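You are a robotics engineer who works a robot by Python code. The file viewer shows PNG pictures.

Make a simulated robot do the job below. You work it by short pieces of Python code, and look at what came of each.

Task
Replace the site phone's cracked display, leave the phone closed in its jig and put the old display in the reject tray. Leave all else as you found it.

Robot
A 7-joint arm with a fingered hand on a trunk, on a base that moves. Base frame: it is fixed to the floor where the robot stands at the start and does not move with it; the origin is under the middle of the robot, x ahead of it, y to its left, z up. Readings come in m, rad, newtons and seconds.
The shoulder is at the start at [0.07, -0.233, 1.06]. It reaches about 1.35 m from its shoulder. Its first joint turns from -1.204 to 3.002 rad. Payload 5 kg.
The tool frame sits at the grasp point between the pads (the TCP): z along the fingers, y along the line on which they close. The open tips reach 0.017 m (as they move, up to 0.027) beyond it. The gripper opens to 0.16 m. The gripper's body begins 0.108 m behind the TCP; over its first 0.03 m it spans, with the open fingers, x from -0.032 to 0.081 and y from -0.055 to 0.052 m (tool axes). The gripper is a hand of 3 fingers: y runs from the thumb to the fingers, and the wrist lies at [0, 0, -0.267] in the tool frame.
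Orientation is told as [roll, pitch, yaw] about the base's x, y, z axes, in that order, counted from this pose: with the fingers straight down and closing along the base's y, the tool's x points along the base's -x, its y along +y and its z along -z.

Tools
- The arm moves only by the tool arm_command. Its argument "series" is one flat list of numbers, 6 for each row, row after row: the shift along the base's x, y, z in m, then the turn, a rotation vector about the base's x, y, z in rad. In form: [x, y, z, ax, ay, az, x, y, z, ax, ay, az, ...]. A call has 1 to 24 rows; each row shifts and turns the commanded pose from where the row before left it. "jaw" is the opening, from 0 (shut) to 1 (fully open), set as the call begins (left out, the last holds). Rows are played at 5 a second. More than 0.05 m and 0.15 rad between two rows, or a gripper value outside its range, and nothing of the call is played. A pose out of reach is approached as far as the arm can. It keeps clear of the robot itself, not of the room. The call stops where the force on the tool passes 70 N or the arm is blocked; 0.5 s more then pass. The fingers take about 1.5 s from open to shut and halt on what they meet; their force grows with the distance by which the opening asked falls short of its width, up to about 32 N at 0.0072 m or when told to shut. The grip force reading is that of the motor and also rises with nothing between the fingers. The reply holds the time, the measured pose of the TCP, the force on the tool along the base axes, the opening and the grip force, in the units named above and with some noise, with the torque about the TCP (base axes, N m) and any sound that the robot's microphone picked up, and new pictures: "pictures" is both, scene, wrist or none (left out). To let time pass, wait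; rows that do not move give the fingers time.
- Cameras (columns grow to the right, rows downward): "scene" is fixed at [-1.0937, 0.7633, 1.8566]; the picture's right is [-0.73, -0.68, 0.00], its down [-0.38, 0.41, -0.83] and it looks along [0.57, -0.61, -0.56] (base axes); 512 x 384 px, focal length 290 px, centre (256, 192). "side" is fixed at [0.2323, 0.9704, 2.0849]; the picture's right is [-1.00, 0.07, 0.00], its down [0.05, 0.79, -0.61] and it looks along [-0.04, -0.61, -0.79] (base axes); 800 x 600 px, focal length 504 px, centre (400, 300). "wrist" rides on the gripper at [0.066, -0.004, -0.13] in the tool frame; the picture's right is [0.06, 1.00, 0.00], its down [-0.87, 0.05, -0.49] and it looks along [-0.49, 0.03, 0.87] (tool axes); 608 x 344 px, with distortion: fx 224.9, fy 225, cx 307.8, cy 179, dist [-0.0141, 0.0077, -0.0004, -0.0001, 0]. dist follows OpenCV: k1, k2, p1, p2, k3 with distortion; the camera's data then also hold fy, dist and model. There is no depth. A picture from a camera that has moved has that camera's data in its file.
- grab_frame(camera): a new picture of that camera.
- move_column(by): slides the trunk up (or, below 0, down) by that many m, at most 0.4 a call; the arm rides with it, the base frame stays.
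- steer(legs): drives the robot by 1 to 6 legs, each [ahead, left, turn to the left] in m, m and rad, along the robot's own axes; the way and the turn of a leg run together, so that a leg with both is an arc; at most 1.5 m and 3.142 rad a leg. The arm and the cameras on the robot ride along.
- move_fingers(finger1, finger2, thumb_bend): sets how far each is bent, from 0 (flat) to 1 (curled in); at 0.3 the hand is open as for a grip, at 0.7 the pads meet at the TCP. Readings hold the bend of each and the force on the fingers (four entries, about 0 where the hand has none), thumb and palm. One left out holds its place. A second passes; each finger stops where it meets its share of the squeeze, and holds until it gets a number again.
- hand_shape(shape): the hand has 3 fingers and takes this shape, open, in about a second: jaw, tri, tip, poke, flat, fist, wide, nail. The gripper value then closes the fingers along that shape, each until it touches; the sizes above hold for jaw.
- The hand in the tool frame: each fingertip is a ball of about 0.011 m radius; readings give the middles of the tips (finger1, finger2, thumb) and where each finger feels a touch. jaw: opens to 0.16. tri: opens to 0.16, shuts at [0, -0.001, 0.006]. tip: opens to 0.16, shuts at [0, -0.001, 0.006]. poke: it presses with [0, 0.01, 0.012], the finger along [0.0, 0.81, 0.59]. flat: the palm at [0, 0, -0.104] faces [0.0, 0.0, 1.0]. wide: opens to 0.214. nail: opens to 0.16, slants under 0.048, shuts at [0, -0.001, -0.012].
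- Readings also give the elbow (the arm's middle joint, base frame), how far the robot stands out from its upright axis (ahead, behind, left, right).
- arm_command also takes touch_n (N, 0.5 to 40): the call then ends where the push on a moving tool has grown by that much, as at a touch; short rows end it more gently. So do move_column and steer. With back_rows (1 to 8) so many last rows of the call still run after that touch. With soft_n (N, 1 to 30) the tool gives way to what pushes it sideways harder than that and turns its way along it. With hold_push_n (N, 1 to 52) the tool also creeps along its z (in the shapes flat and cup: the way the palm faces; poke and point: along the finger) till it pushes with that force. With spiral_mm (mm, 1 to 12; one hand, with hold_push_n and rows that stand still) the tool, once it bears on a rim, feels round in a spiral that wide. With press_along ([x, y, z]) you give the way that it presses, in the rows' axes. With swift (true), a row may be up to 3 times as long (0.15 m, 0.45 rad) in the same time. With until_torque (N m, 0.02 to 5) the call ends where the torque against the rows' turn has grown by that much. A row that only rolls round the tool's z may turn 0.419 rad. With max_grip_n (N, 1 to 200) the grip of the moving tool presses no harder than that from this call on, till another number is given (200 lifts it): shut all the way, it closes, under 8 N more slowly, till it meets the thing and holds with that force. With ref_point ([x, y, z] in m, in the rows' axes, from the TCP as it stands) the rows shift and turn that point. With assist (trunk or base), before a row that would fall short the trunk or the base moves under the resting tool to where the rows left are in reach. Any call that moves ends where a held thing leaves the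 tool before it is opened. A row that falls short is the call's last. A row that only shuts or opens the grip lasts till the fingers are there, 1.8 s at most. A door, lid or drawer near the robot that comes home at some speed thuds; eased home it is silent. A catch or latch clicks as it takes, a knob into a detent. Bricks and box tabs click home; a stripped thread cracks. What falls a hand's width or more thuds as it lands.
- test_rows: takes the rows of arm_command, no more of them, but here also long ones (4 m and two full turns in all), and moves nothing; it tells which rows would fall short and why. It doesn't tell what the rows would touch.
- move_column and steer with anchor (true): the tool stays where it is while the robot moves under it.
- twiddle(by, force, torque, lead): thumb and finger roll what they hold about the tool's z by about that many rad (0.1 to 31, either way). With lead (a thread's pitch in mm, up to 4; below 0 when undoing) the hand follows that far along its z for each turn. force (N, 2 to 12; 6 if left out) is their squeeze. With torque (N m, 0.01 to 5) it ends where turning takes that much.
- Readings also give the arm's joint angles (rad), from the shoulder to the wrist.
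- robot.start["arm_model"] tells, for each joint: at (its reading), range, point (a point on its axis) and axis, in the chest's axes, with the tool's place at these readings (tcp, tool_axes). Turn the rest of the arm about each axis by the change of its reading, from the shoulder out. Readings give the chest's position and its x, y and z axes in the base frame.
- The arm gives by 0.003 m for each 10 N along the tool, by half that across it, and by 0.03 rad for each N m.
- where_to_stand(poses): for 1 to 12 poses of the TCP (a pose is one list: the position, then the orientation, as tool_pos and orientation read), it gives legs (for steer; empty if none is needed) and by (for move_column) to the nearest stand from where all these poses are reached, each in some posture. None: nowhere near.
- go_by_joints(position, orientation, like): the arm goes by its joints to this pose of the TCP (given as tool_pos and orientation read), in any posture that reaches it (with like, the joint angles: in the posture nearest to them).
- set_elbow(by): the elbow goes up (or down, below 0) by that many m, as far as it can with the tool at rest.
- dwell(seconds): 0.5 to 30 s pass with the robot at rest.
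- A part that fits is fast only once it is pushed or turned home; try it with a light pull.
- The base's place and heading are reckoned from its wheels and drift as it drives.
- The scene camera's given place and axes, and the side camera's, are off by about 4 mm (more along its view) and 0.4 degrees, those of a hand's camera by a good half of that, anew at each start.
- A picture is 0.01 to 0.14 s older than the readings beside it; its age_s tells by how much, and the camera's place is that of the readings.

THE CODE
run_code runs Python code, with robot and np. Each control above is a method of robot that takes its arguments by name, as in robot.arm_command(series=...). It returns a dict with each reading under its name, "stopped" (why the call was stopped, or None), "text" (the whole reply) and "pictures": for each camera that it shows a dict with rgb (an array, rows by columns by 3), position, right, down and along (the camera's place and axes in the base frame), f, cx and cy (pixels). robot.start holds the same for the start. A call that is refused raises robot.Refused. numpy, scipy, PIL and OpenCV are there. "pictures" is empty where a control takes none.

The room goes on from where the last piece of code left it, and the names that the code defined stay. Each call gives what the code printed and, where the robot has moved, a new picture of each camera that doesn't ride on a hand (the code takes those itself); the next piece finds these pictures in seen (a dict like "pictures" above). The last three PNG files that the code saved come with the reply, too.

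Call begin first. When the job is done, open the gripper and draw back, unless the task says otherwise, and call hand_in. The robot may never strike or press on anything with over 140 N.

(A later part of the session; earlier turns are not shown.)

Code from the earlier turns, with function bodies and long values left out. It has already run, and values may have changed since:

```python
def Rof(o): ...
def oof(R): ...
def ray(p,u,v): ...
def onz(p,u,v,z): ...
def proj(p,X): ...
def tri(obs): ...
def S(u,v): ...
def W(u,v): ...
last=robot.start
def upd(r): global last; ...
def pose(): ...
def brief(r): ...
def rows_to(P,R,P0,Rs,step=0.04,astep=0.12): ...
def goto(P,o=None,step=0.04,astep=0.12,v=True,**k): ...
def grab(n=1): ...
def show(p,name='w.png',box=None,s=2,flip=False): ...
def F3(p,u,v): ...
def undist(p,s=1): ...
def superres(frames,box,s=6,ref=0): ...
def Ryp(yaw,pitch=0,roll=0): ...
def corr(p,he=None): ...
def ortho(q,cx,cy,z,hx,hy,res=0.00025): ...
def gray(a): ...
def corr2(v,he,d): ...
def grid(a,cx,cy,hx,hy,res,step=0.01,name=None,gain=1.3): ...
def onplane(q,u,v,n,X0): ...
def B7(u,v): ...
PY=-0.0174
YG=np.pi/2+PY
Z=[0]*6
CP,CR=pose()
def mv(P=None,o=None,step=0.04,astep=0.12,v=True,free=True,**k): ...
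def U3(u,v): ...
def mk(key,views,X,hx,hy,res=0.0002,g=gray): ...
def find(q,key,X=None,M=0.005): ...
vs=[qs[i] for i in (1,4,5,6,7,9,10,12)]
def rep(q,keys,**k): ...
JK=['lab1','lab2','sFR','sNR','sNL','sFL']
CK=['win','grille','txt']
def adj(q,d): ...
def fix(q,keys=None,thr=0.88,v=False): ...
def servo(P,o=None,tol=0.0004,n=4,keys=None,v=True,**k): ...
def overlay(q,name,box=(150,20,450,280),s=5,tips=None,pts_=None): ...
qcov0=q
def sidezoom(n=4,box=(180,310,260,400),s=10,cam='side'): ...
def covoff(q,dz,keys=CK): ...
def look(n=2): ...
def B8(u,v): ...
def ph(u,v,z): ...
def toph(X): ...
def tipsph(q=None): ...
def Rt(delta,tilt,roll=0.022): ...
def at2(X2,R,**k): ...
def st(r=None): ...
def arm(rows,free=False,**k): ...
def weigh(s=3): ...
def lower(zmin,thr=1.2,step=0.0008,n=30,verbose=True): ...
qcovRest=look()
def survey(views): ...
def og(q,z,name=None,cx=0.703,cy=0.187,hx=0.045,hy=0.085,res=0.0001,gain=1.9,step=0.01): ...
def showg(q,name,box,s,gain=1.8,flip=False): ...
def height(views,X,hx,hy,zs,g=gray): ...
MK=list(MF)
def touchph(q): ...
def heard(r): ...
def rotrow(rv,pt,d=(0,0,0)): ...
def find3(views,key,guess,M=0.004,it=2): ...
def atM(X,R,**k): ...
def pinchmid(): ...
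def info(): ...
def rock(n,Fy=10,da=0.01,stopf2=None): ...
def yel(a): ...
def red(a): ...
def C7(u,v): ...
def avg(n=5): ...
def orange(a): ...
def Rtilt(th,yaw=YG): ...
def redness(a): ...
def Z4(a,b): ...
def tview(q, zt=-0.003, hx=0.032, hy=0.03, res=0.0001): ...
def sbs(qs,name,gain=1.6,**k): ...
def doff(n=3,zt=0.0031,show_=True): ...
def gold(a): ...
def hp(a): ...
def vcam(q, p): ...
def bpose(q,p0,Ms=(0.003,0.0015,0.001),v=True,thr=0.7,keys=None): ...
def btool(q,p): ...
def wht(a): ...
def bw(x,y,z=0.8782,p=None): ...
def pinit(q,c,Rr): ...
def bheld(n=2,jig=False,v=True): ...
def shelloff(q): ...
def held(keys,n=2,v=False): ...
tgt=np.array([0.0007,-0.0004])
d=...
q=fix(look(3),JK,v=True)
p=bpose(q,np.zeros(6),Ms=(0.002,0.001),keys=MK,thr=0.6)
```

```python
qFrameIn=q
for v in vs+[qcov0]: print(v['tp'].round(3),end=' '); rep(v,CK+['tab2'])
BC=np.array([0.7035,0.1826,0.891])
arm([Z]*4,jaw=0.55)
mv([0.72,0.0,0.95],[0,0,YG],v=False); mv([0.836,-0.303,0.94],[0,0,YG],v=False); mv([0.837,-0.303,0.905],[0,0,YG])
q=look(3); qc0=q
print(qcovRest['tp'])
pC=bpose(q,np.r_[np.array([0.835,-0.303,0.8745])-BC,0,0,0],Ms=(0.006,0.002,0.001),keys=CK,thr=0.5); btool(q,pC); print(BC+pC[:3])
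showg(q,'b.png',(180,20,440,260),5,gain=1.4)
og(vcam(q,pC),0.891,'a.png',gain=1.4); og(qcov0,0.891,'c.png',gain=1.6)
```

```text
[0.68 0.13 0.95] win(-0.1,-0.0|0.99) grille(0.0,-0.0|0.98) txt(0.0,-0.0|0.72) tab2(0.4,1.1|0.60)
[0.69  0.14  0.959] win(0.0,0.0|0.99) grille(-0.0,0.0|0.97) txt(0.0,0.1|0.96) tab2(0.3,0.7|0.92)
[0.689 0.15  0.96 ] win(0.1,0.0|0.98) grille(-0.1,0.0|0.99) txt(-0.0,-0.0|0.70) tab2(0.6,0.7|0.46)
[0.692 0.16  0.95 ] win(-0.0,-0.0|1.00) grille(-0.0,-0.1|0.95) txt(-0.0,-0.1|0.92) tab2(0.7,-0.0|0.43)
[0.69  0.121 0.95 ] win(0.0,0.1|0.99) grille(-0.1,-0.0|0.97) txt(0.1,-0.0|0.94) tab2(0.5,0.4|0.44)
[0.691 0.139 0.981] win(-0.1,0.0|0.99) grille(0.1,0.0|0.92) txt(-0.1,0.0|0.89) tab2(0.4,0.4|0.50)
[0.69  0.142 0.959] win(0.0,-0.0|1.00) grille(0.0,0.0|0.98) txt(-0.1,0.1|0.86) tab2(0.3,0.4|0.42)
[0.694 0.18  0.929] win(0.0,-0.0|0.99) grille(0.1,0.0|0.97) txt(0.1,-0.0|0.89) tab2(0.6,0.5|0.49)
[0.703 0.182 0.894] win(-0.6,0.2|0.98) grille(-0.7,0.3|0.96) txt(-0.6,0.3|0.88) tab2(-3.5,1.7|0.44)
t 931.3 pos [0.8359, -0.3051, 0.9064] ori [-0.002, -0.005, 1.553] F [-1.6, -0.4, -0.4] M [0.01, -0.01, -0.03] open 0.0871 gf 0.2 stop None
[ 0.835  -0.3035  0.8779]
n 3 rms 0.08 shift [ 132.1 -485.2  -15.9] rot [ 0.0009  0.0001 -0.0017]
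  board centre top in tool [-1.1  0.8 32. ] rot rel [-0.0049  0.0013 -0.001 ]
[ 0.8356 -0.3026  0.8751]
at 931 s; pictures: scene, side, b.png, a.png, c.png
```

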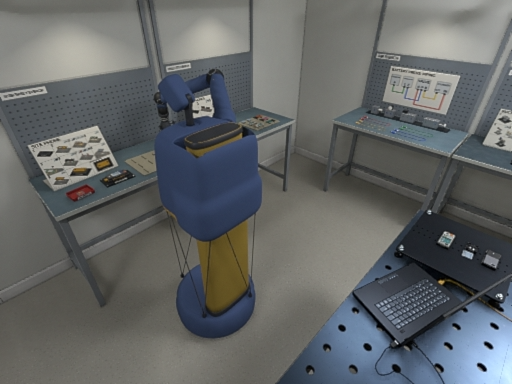

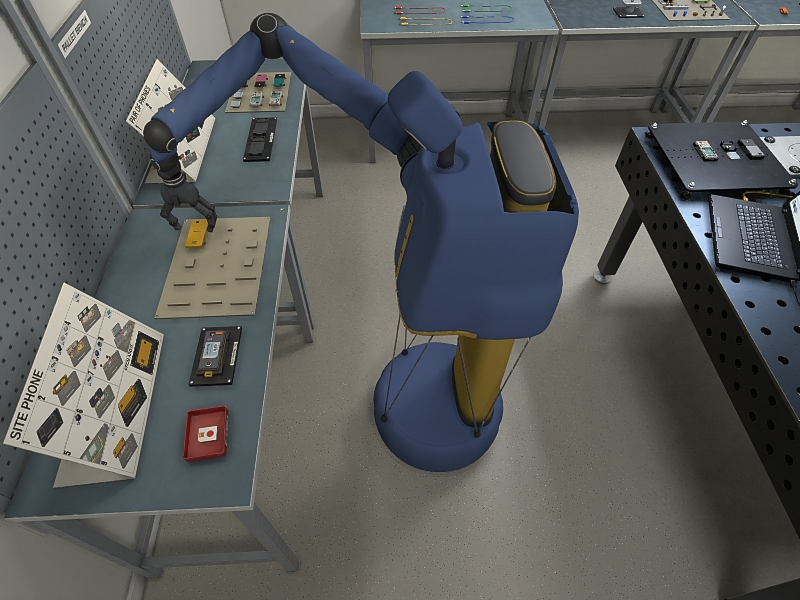

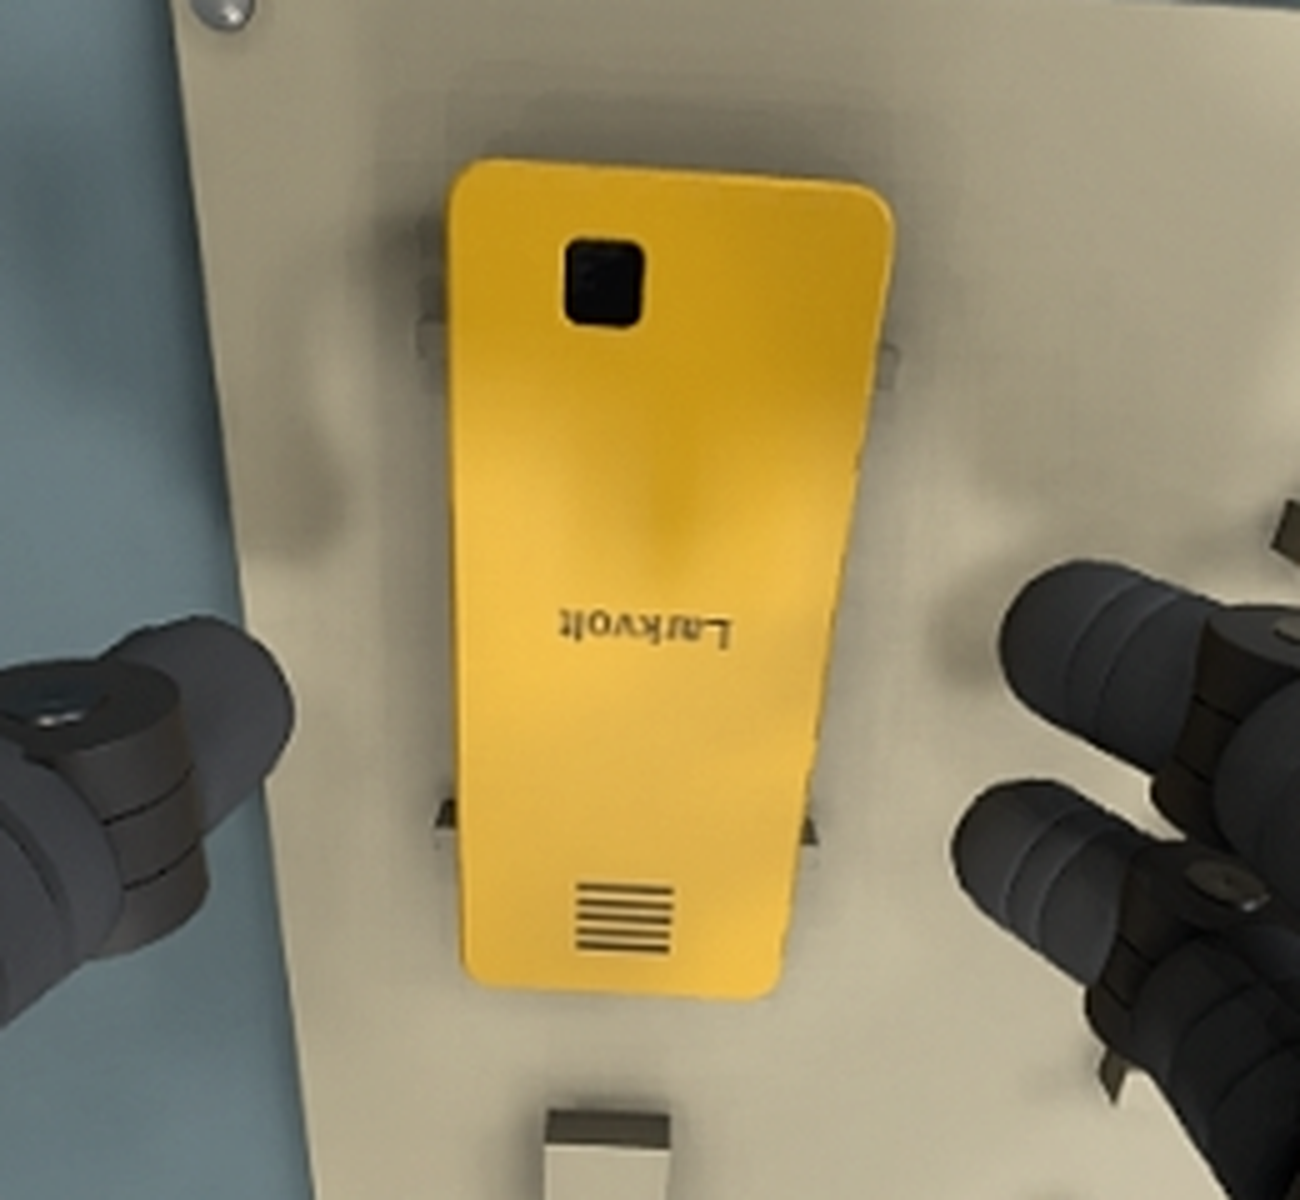

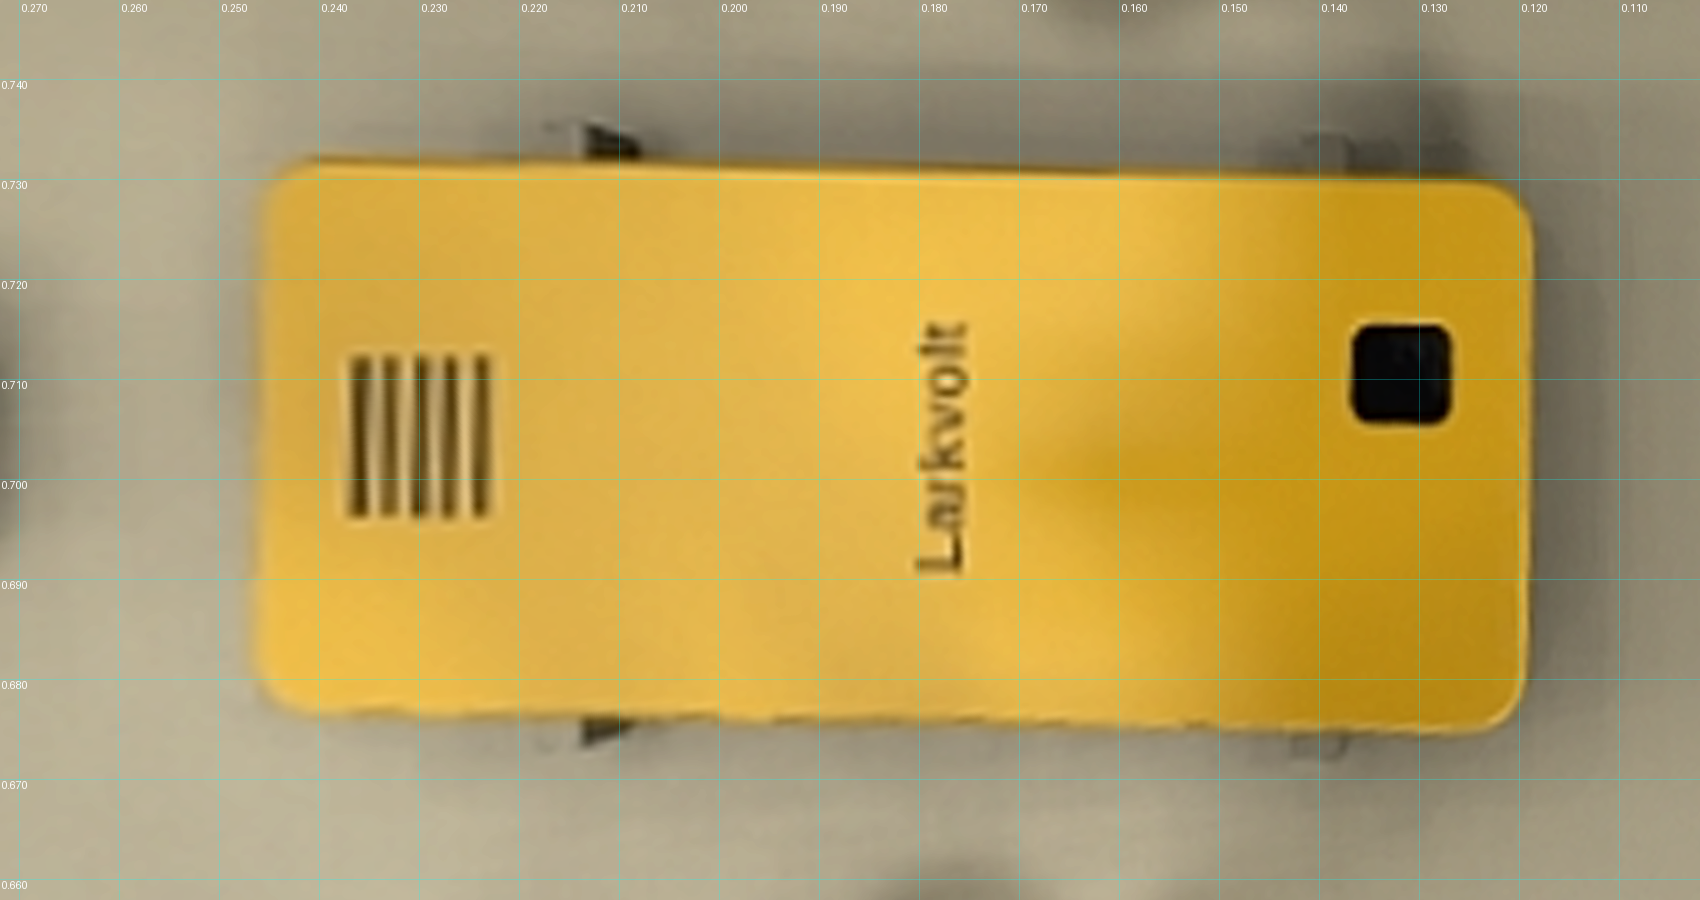

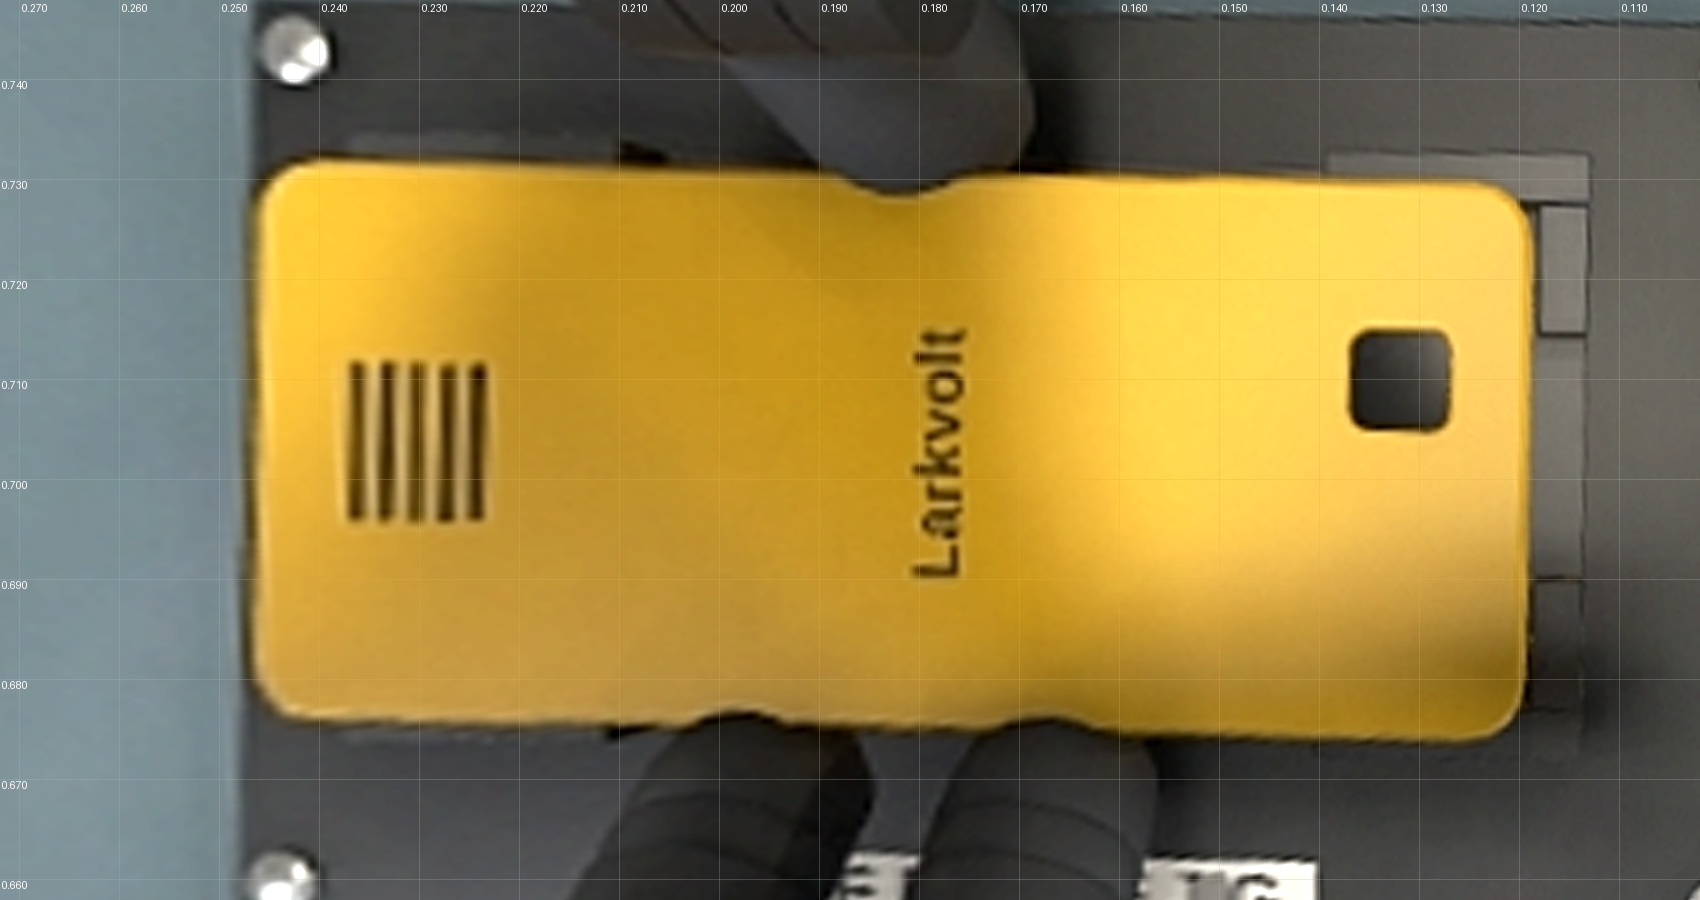

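```python
arm([Z]*5,jaw=0.43)
oC=[0,0,YG-0.001]
mv([0.8362,-0.3018,0.89],oC,v=False); mv([0.8362,-0.3018,0.8815],oC,step=0.004)
lower(0.8783,thr=0.8,step=0.0008)
q=look(2); p=bpose(q,pC,Ms=(0.003,0.001),keys=CK,thr=0.5); c,Rr=btool(q,p); print(q['tp'])
if abs(c[2]-0.0036)>0.0006:
    arm([[0,0,-float(c[2]-0.0036),0,0,0],Z,Z,Z]); st()
    q=look(2); p=bpose(q,pC,Ms=(0.003,0.001),keys=CK,thr=0.5); c,Rr=btool(q,p)
r=arm([Z]*10,jaw=0.25,max_grip_n=7); info(); avg(2)
q=look(2); p=bpose(q,pC,Ms=(0.003,0.001),keys=CK,thr=0.5); c,Rr=btool(q,p)
ok=min(r['finger forces'][k] for k in (0,1,4))>1.5
if ok:
    for i in range(5):
        r=arm([[0,0,0.0012,0,0,0],Z,Z,Z]); st()
        if r['stopped']: break
    print(weigh(3)); avg(2)
    q=look(2); p=bpose(q,pinit(q,c,Rr),Ms=(0.003,0.001),keys=CK,thr=0.5); c,Rr=btool(q,p)
showg(q,'w.png',(180,20,440,300),5,gain=1.4)
```

```text
t 934.9 pos [0.8364, -0.3039, 0.8815] ori [0.0, -0.005, 1.553] F [0.2, 0.1, -0.3] M [-0.02, 0.02, 0.02] open 0.0679 gf 0.0 stop None
0.8807 pos [0.8365, -0.3023, 0.8794] [0.0, -0.005, 1.553] F [-0.05, 0.1, 0.25] M [-0.01, 0.0, -0.02] open 0.0679 gf 0.0 ff [0.1, 0.1, 0.0] 
0.8799 pos [0.8367, -0.3024, 0.8798] [0.0, -0.005, 1.553] F [0.1, 0.14, -0.2] M [-0.01, 0.01, 0.01] open 0.0679 gf 0.0 ff [0.0, 0.0, 0.1] 
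0.8791 pos [0.8357, -0.303, 0.8798] [0.0, -0.005, 1.553] F [0.29, 0.05, -0.12] M [-0.03, -0.01, -0.01] open 0.0679 gf 0.0 ff [0.1, 0.0, 0.0] 
0.8783 pos [0.8363, -0.3031, 0.8779] [0.0, -0.005, 1.553] F [-0.04, -0.13, 0.41] M [-0.01, 0.0, 0.0] open 0.0679 gf 0.2 ff [0.0, 0.0, 0.0] 
n 3 rms 0.09 shift [ 131.4 -484.9  -16.2] rot [ 0.0014  0.0004 -0.0012]
  board centre top in tool [-0.1  0.7  4.5] rot rel [-0.0045  0.0011 -0.0002]
[ 0.8356 -0.3024  0.8793]
pos [0.8365, -0.3026, 0.8772] [0.0, -0.005, 1.553] F [0.28, -0.15, 0.04] M [0.02, -0.01, 0.01] open 0.0679 gf 0.1 ff [0.0, 0.0, 0.0] 
n 3 rms 0.09 shift [ 131.9 -485.7  -16.3] rot [ 0.0004  0.0005 -0.0033]
  board centre top in tool [0.2 0.6 3. ] rot rel [-0.0046  0.0017 -0.0002]
pos [0.8365, -0.3026, 0.8773] [0.0, -0.005, 1.553] F [-0.18, 0.02, 0.14] M [0.0, -0.01, 0.01] open 0.0521 gf 7.0 ff [3.1, 3.2, 6.1] 
    [0.57, 0.57, 0.57] [[0.0154, 0.0358, 0.0056], [-0.0152, 0.0364, 0.0059], [-0.0004, -0.0381, 0.0046]] [[0.0146, 0.0278, 0.0067], [-0.015, 0.0277, 0.0058], [-0.0006, -0.0277, 0.005]]
tips [[15.4, 35.8, 5.6], [-15.2, 36.4, 5.9], [-0.4, -38.1, 4.6]] touch [[15.2, 28.2, 6.0], [-15.2, 28.4, 6.0], [0.0, -28.0, 5.0]] ff [3.1 3.2 6.2]
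n 3 rms 0.21 shift [ 132.2 -485.7  -15.9] rot [-0.0002  0.0009 -0.0024]
  board centre top in tool [0.2 0.4 2.7] rot rel [-0.0053  0.0022  0.0007]
pos [0.8365, -0.304, 0.8775] [0.0, -0.005, 1.553] F [0.16, 0.27, -0.21] M [0.02, 0.02, 0.01] open 0.0521 gf 6.6 ff [3.2, 3.1, 6.1] 
pos [0.8364, -0.303, 0.8792] [0.0, -0.005, 1.553] F [-0.1, -0.11, -0.27] M [0.03, 0.02, -0.01] open 0.0521 gf 6.6 ff [3.1, 3.0, 6.2] 
pos [0.8371, -0.3031, 0.8825] [0.0, -0.005, 1.553] F [0.1, 0.1, -0.24] M [0.0, 0.04, 0.04] open 0.0521 gf 7.0 ff [3.0, 3.2, 6.2] 
pos [0.8359, -0.3038, 0.8823] [0.0, -0.005, 1.553] F [-0.19, -0.09, 0.15] M [0.0, 0.0, 0.02] open 0.052 gf 7.3 ff [3.9, 3.0, 6.9] 
pos [0.835, -0.303, 0.8833] [0.0, -0.005, 1.553] F [-0.26, -0.09, -0.34] M [0.02, -0.02, -0.03] open 0.052 gf 7.1 ff [3.8, 3.1, 6.8] 
[-0.12 -0.1  -0.18]
tips [[15.0, 36.8, 6.4], [-15.1, 36.8, 6.4], [0.0, -36.6, 4.9]] touch [[14.8, 27.8, 6.4], [-14.8, 27.6, 7.3], [0.2, -28.0, 4.4]] ff [3.  3.5 6.4]
n 3 rms 0.11 shift [ 131.6 -485.6  -11.1] rot [ 0.004   0.0011 -0.0017]
  board centre top in tool [0.3 1.1 3. ] rot rel [-0.0017  0.0023 -0.0006]
at 952 s; pictures: scene, side, w.png
```

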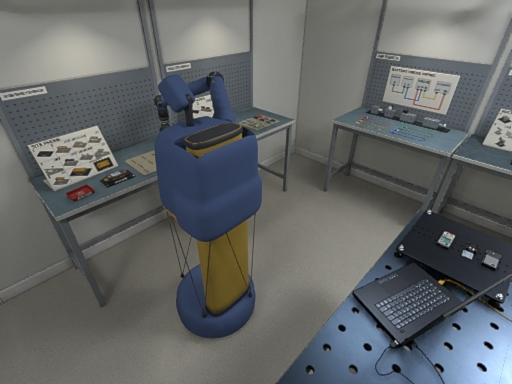

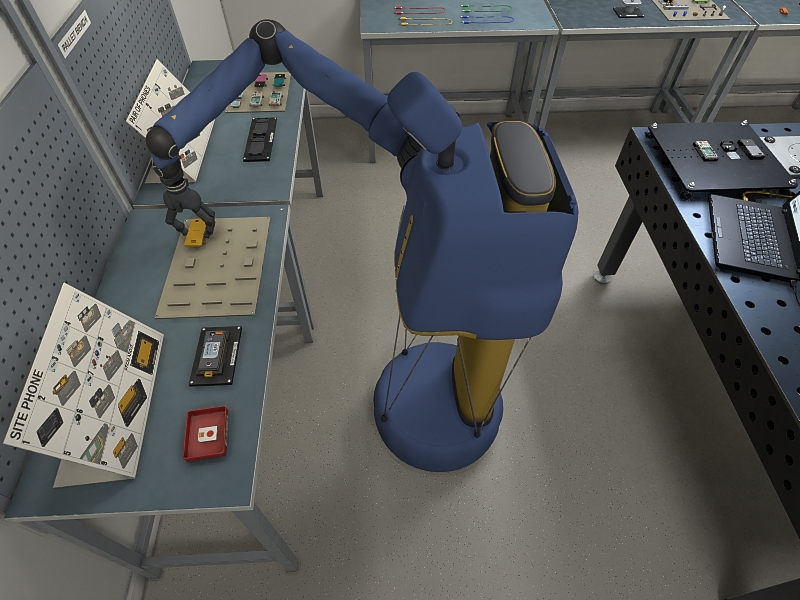

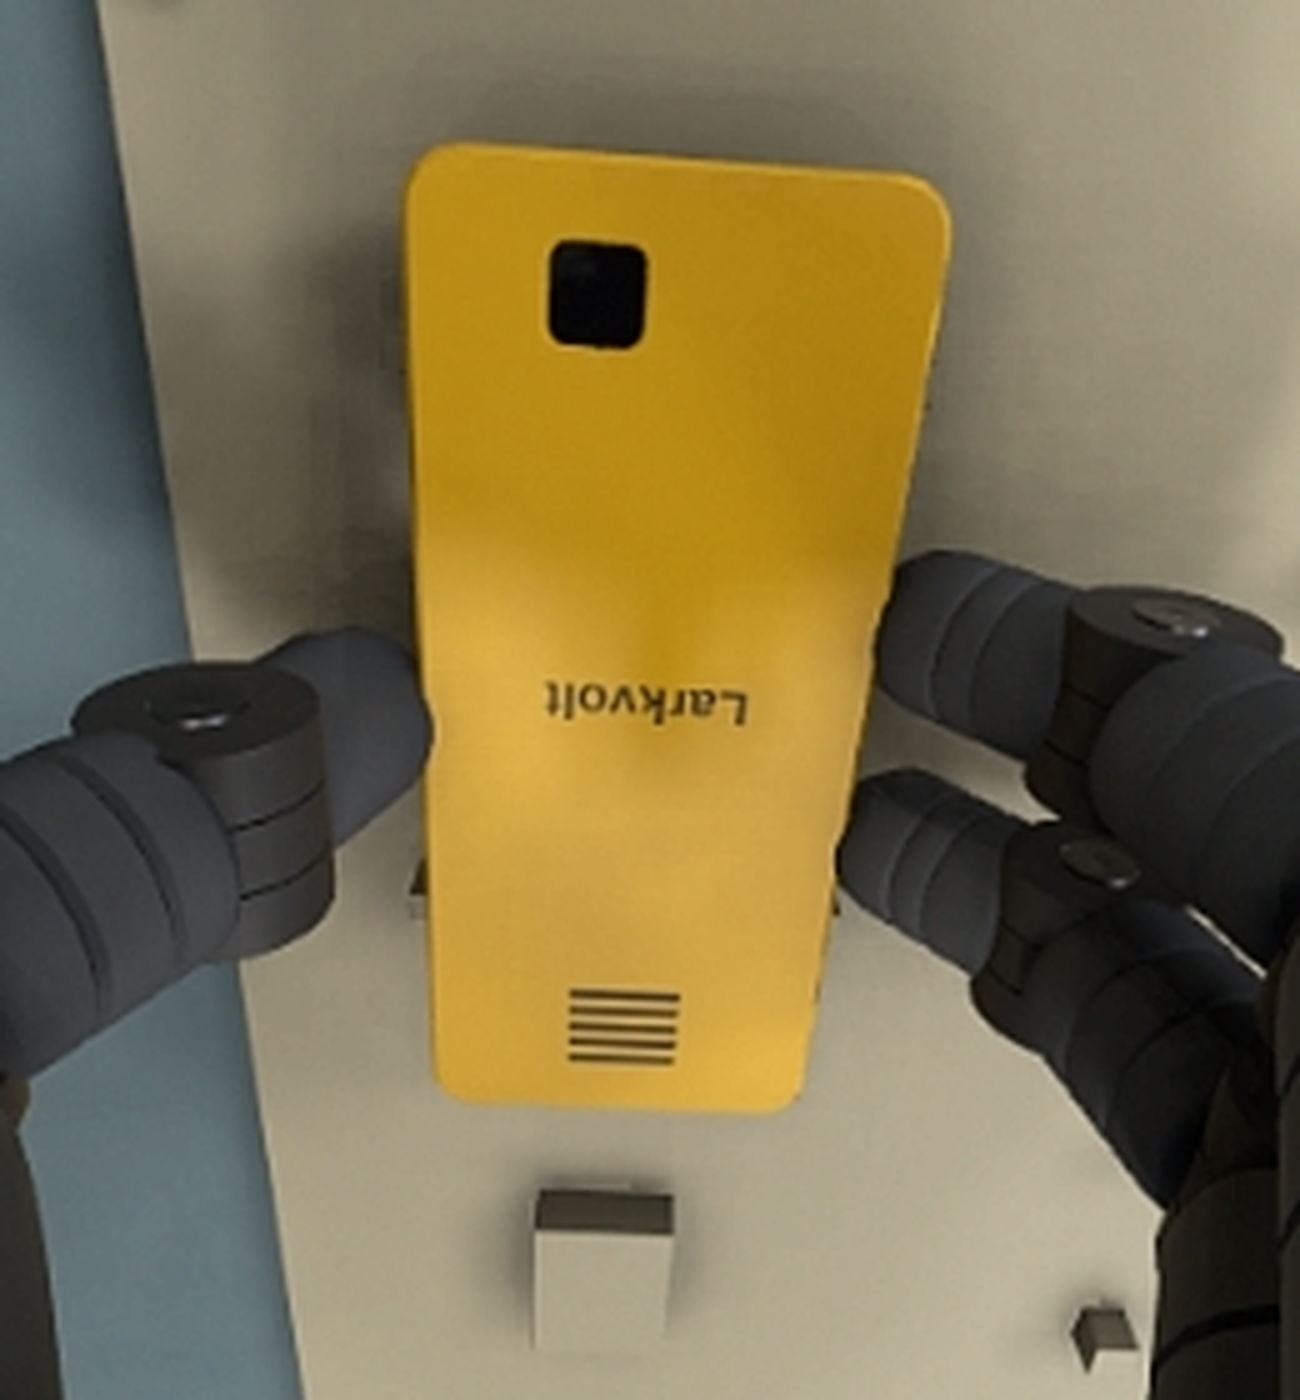

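```python
cH,RH=c.copy(),Rr.copy()
r=mv([CP[0],CP[1],0.918],step=0.005,v=False)
oC=Rtilt(0.006,YG+0.002)
r=mv([0.72,-0.05,0.918],oC,step=0.015,v=False)
r=mv([0.7052,0.1826,0.918],oC,step=0.012)
r=mv([0.7052,0.1826,0.906],oC,step=0.004); info()
tgt=np.array([0.0002,-0.00045])
q,p=held(CK,3,True); btool(q,p); d=p[:2]-tgt
if abs(p[5]-0.002)>0.003 or abs(p[3])>0.004:
    arm([[0,0,0,-float(p[3]),0,float(0.002-p[5])],Z,Z,Z]); q,p=held(CK,2,True); d=p[:2]-tgt
for i in range(22):
    c=np.clip(-0.5*d,-0.0006,0.0006); c[np.abs(d)<0.0003]=0
    F=np.array(last.get('mean force',[0,0,0]))
    if i and np.abs(F[:2]).max()>0.8: c=np.where(np.abs(F[:2])>0.8,0.0003*np.sign(F[:2]),0)
    r=arm([[float(c[0]),float(c[1]),-0.001 if p[2]>0.003 else -0.0007,0,0,0],Z,Z,Z]); print(CP.round(4),'F',r['mean force'],'M',r['moment'],end=' ')
    q,p=held(CK); d=p[:2]-tgt; print('    ',(1000*p[:3]).round(1),p[3:].round(3))
    if r['stopped'] or r['mean force'][2]>0.7 or CP[2]<0.891: break
info()
showg(q,'w.png',(180,20,440,300),5,gain=1.6)
```

```text
t 962.2 pos [0.7065, 0.1818, 0.9184] ori [0.004, 0.003, 1.551] F [0.0, -0.1, -0.6] M [-0.01, 0.01, -0.03] open 0.0521 gf 7.3 stop None
t 963.5 pos [0.7054, 0.1799, 0.9068] ori [0.004, 0.003, 1.551] F [-0.2, 0.3, -0.6] M [0.02, -0.02, 0.03] open 0.0524 gf 6.5 stop None
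pos [0.7054, 0.1799, 0.9068] [0.004, 0.003, 1.551] F [-0.2, 0.3, -0.6] M [0.02, -0.02, 0.03] open 0.0524 gf 6.5 ff [2.7, 3.9, 6.7] 
    [0.57, 0.57, 0.57] [[0.0144, 0.0372, 0.0061], [-0.0149, 0.0369, 0.0063], [0.0006, -0.0381, 0.0046]] [[0.015, 0.0283, 0.0061], [-0.0147, 0.0279, 0.0063], [0.0, -0.0279, 0.0052]]
n 3 rms 0.2 shift [ 2.3 -1.5 11.9] rot [-0.0004  0.0081 -0.0024]
  board centre top in tool [0.1 0.5 3. ] rot rel [ 0.0015  0.0027 -0.0004]
n 3 rms 0.19 shift [ 1.6 -1.1 13. ] rot [0.013  0.0075 0.0059]
[0.7046 0.1828 0.905 ] F [-0.18, -0.01, -0.53] M [-0.03, 0.01, 0.01]      [ 1.5 -0.5 11.9] [0.011 0.008 0.006]
[0.704  0.1828 0.904 ] F [0.04, 0.42, -0.44] M [0.02, 0.0, -0.03]      [ 0.6 -0.6 10.5] [0.013 0.008 0.007]
[0.7038 0.1828 0.903 ] F [0.49, -0.16, -0.02] M [0.02, -0.02, -0.02]      [ 0.5 -0.3  9.1] [0.013 0.008 0.007]
[0.7037 0.1828 0.902 ] F [0.04, -0.21, -0.18] M [-0.01, 0.05, -0.03]      [ 0.8 -0.5  7.9] [0.014 0.007 0.006]
[0.7033 0.1828 0.901 ] F [0.18, -0.04, -0.21] M [-0.02, 0.03, -0.02]      [-0.2 -0.5  6.8] [0.012 0.009 0.007]
[0.7035 0.1828 0.9   ] F [0.16, -0.06, -0.25] M [0.0, 0.02, -0.02]      [ 0.3 -0.8  5.5] [0.012 0.009 0.006]
[0.7035 0.183  0.899 ] F [-0.39, 0.06, -0.22] M [-0.01, -0.04, 0.0]      [ 0.6 -1.   4.7] [0.007 0.008 0.006]
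[0.7033 0.1833 0.898 ] F [0.21, -0.29, -0.36] M [0.0, 0.03, 0.0]      [ 0.3 -0.5  3.9] [-0.002  0.009  0.006]
[0.7033 0.1833 0.897 ] F [0.14, -0.21, -0.21] M [0.02, 0.0, 0.0]      [-0.1 -0.1  2.5] [0.006 0.009 0.006]
[0.7033 0.1831 0.8963] F [-0.52, -0.12, 0.09] M [-0.01, 0.0, -0.01]      [ 0.2 -0.2  2.4] [0.009 0.009 0.006]
[0.7033 0.1831 0.8956] F [-0.28, -0.05, 0.0] M [-0.03, -0.04, -0.04]      [ 0.7 -0.3  1.6] [0.004 0.009 0.005]
[0.7031 0.1831 0.8949] F [-0.2, -0.55, 0.01] M [-0.01, -0.02, 0.02]      [0.3 0.1 0.4] [0.003 0.009 0.006]
[0.7031 0.1828 0.8942] F [0.29, -0.23, -0.18] M [0.01, -0.03, 0.01]      [0.3 0.1 0.4] [0.002 0.009 0.007]
[0.7031 0.1826 0.8935] F [0.53, 0.42, 0.98] M [-0.02, -0.01, -0.03]      [ 0.  -0.5  0.1] [-0.002  0.008  0.007]
pos [0.7045, 0.1822, 0.8941] [0.006, 0.001, 1.559] F [0.53, 0.42, 0.98] M [-0.02, -0.01, -0.03] open 0.0519 gf 7.2 ff [3.5, 3.0, 6.6] 
    [0.57, 0.57, 0.57] [[0.0152, 0.0374, 0.0074], [-0.0151, 0.0379, 0.0065], [-0.0003, -0.0365, 0.0047]] [[0.0147, 0.0279, 0.0069], [-0.0153, 0.0285, 0.005], [-0.0003, -0.0283, 0.005]]
at 977 s; pictures: scene, side, w.png
```

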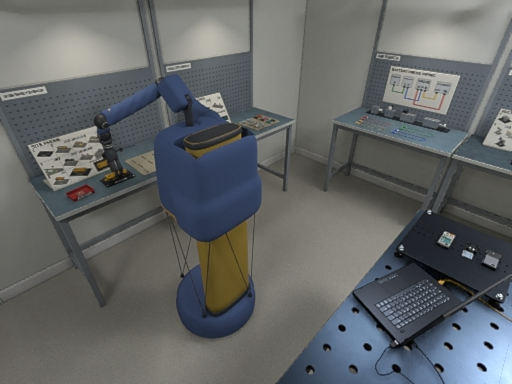

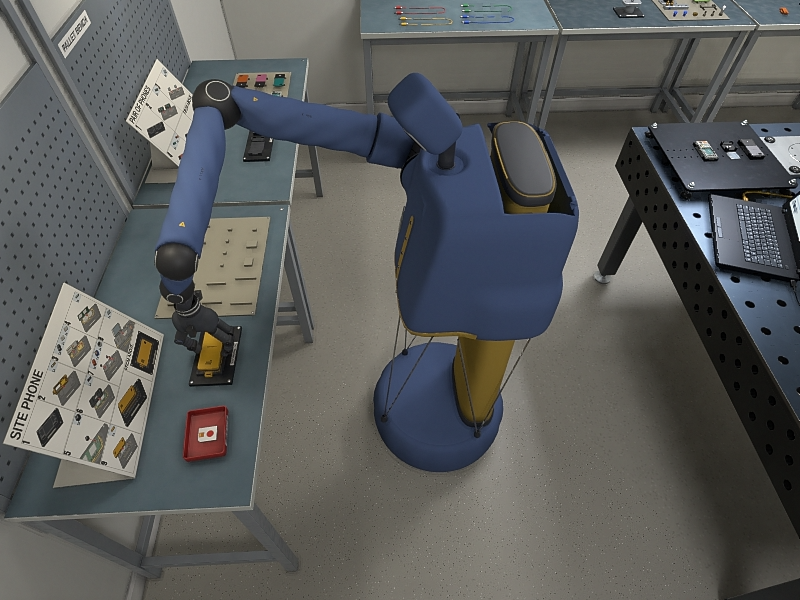

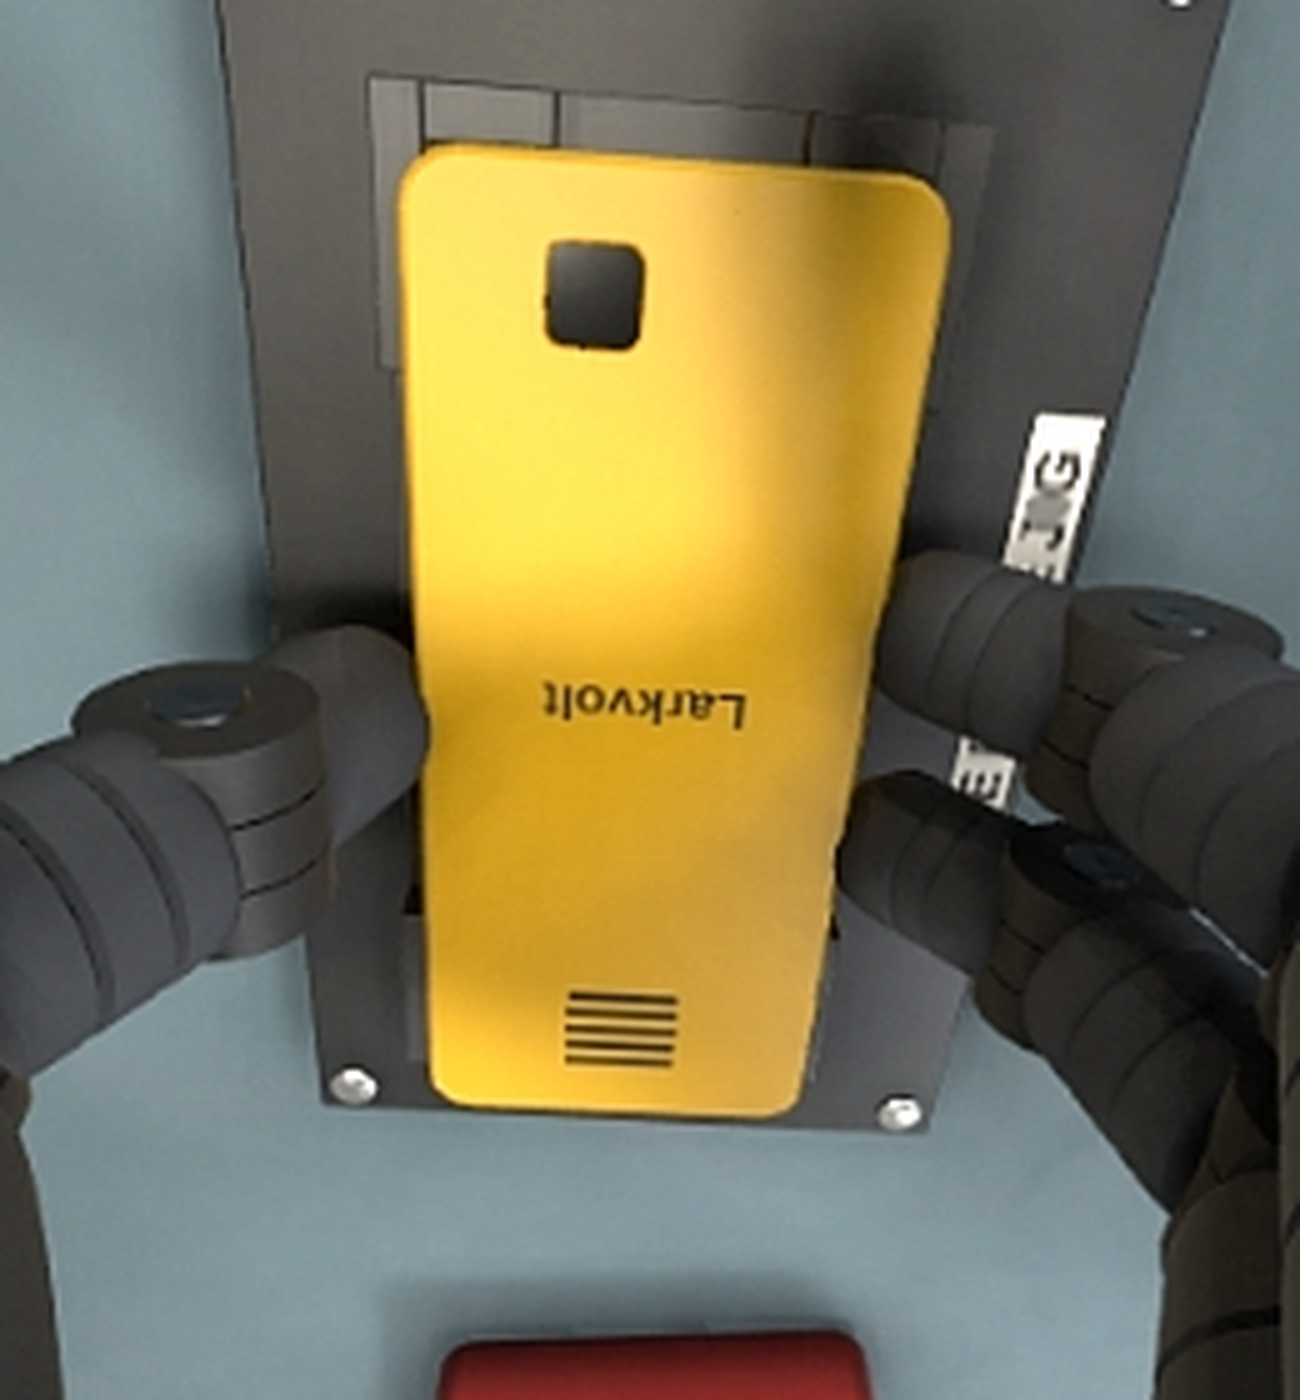

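```python
arm([[0.0002,0,0,0,0,-0.004],Z,Z,Z]); st()
for i in range(6):
    r=arm([[0,0,-0.0006,0,0,0],Z,Z,Z]); print(CP.round(4),end=' '); st()
    if 'heard' in r['text'] or r['stopped'] or r['mean force'][2]>7.5: break
info()
q,p=held(CK); print((1000*p[:3]).round(1),p[3:].round(3))
```

```text
pos [0.7044, 0.1821, 0.8942] [0.007, 0.0, 1.559] F [0.29, 0.53, 1.84] M [0.0, 0.0, -0.02] open 0.0511 gf 7.3 ff [3.9, 3.0, 6.9] 
[0.7033 0.1826 0.8929] pos [0.7044, 0.1821, 0.8942] [0.007, 0.0, 1.559] F [-0.35, 0.34, 1.42] M [0.0, 0.03, 0.01] open 0.0511 gf 6.9 ff [3.9, 3.0, 6.8] 
[0.7033 0.1826 0.8923] pos [0.7046, 0.1821, 0.8941] [0.007, 0.0, 1.559] F [-0.58, 0.24, 2.76] M [0.03, -0.01, -0.01] open 0.0511 gf 7.0 ff [4.2, 3.2, 6.6] 
>>> heard: snap
[0.7033 0.1826 0.8917] pos [0.7048, 0.1823, 0.8938] [0.007, 0.0, 1.559] F [-0.87, 1.04, 4.75] M [0.01, 0.04, -0.04] open 0.0511 gf 7.5 ff [4.2, 3.3, 6.6]  heard: snap
pos [0.7048, 0.1823, 0.8938] [0.007, 0.0, 1.559] F [-0.87, 1.04, 4.75] M [0.01, 0.04, -0.04] open 0.0511 gf 7.5 ff [4.2, 3.3, 6.6]  heard: snap
    [0.57, 0.57, 0.57] [[0.0152, 0.0374, 0.0074], [-0.0149, 0.0372, 0.0079], [-0.0003, -0.0365, 0.0047]] [[0.0146, 0.0278, 0.0076], [-0.015, 0.0286, 0.0072], [0.0, -0.0275, 0.0056]]
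[ 0.3 -0.3  0.2] [-0.001  0.009  0.008]
at 981 s; pictures: scene, side
```

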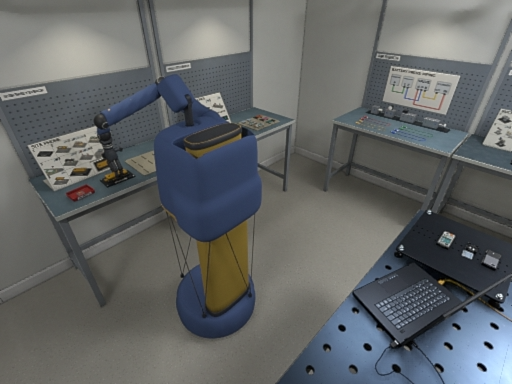

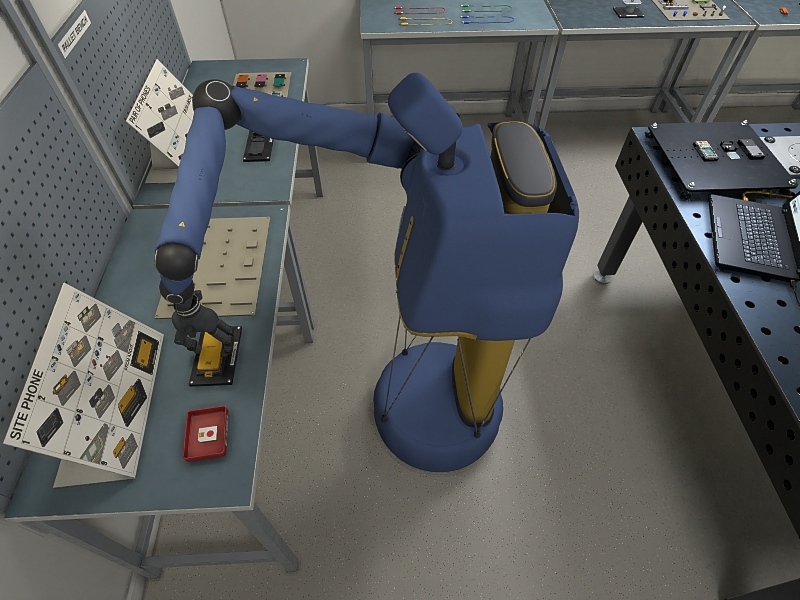

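```python
for i in range(5):
    r=arm([[-0.0001,0.0001,0.0009,0,0,0],Z,Z,Z]); print(CP.round(4),end=' '); st()
    if r['stopped'] or r['mean force'][2]<-2.5: break
print('weight',weigh(3))
q,p=held(CK); print((1000*p[:3]).round(1),p[3:].round(3))
lower(0.8910,thr=0.8,step=0.0007)
arm([[0,0,0.0004,0,0,0],Z,Z,Z]); st()
arm([Z]*8,jaw=0.45); st()
mv([CP[0],CP[1],0.92],step=0.004); arm([Z]*4,jaw=0.8)
V6=survey([((0.7033,0.19,0.935),YG,0,0),((0.7033,0.25,0.935),YG,0,0)])
mv([0.703,0.18,0.97],[0,0,0.6],v=False)
V6+=survey([((0.690,0.14,0.959),PY,0,0),((0.712,0.183,0.925),PY,-0.45,0)])
for v in V6: rep(v,CK+['tab2']); bpose(v,np.zeros(6),Ms=(0.002,0.001),keys=CK,thr=0.5)
showg(V6[-1],'a.png',(120,40,500,280),4,gain=1.6)
showg(V6[1],'b.png',(200,0,420,240),5,gain=1.5)
```

```text
[0.7032 0.1827 0.8926] pos [0.7049, 0.1824, 0.894] [0.007, 0.0, 1.559] F [-1.45, 0.9, 3.61] M [0.0, -0.01, -0.02] open 0.0511 gf 7.2 ff [4.4, 3.3, 6.6] 
[0.7031 0.1828 0.8935] pos [0.7047, 0.1827, 0.8944] [0.007, 0.0, 1.559] F [0.24, -0.83, 1.33] M [0.04, -0.05, -0.02] open 0.0511 gf 6.7 ff [3.8, 2.8, 7.0] 
[0.703  0.1829 0.8944] pos [0.7048, 0.1826, 0.8945] [0.007, 0.0, 1.559] F [-0.76, 0.18, 0.73] M [0.0, 0.01, 0.0] open 0.0511 gf 6.9 ff [3.9, 3.1, 6.4] 
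[0.7029 0.183  0.8953] pos [0.7045, 0.1829, 0.8954] [0.007, 0.0, 1.559] F [-0.05, -0.39, -1.28] M [0.02, 0.0, -0.03] open 0.0509 gf 7.1 ff [3.8, 2.8, 6.4] 
[0.7028 0.1831 0.8962] pos [0.7038, 0.1834, 0.8959] [0.007, 0.0, 1.559] F [-0.1, 0.12, -1.58] M [0.03, 0.0, -0.04] open 0.0508 gf 7.0 ff [3.8, 2.9, 6.4] 
weight [-0.14  0.04 -1.47]
[ 0.1 -0.1  1.4] [-0.01   0.01   0.009]
0.8955 pos [0.7039, 0.183, 0.8964] [0.007, 0.0, 1.559] F [-0.11, -0.19, -1.86] M [-0.01, -0.05, 0.01] open 0.0508 gf 6.7 ff [3.7, 2.9, 6.4] 
0.8948 pos [0.7042, 0.1828, 0.8959] [0.007, 0.0, 1.559] F [-0.51, 0.27, -1.41] M [0.03, 0.0, 0.01] open 0.0508 gf 7.1 ff [3.7, 2.9, 6.5] 
0.8941 pos [0.7045, 0.1831, 0.8946] [0.007, 0.0, 1.559] F [-0.68, -0.04, -0.76] M [0.04, 0.0, -0.04] open 0.0508 gf 7.1 ff [3.9, 3.0, 6.2] 
0.8934 pos [0.704, 0.1827, 0.8944] [0.007, 0.0, 1.559] F [0.48, -0.72, 1.37] M [0.04, 0.0, 0.01] open 0.0508 gf 6.8 ff [3.7, 2.9, 6.9] 
pos [0.704, 0.1826, 0.8944] [0.007, 0.0, 1.559] F [0.2, 0.55, 0.56] M [0.0, 0.0, 0.02] open 0.0508 gf 6.9 ff [3.7, 2.9, 6.9] 
pos [0.7039, 0.1828, 0.8943] [0.007, 0.0, 1.559] F [-0.02, 0.11, 0.06] M [-0.01, 0.0, -0.01] open 0.0715 gf 0.0 ff [0.1, 0.0, 0.1] 
t 997.2 pos [0.7034, 0.1823, 0.9204] ori [0.007, 0.0, 1.559] F [0.5, 0.6, -0.3] M [0.01, 0.0, 0.0] open 0.0715 gf 0.1 stop None
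['lab1', 'lab2', 'sNL', 'sFL'] [-0.6877 -0.9465 -0.01   -2.0918  2.065   0.6071] rms 0.18
['lab1', 'sNL', 'sFL'] [ 0.2215  0.0801 -0.0906  0.2798 -0.7522  0.1027] rms 0.99
['lab1', 'lab2', 'sFR', 'sNL'] [-0.5123 -0.5788  0.5955 -1.4788  0.7068  0.5447] rms 0.6
['lab1', 'sFR', 'sFL'] [-0.0431 -1.4097 -0.7567 -1.9367 -0.984  -0.171 ] rms 0.73
win(0.4,-0.0|0.89) grille(-0.2,-0.3|0.97) txt(0.3,-0.2|0.86) tab2(0.3,0.3|0.55)
n 3 rms 0.21 shift [ 0.2 -0.  -0.6] rot [0.0035 0.0002 0.0067]
win(nan,nan|0.00) grille(-0.6,-0.5|0.95) txt(-0.1,-0.4|0.92) tab2(0.2,0.0|0.94)
n 2 rms 0.0 shift [-0.1 -0.4 -0.4] rot [-0.     0.     0.009]
win(0.8,-0.2|0.99) grille(-0.1,-0.4|0.52) txt(0.4,-0.3|0.86) tab2(-3.5,3.7|0.29)
n 3 rms 0.02 shift [ 0.4 -0.3 -0.2] rot [-0.0003 -0.0001  0.0096]
win(0.9,-0.5|0.99) grille(-0.2,-0.3|0.92) txt(0.2,-0.4|0.87) tab2(0.0,1.0|0.66)
n 3 rms 0.23 shift [ 0.  -0.4  0.3] rot [-0.0028 -0.0038  0.0074]
at 1006 s; pictures: scene, side, a.png, b.png
```

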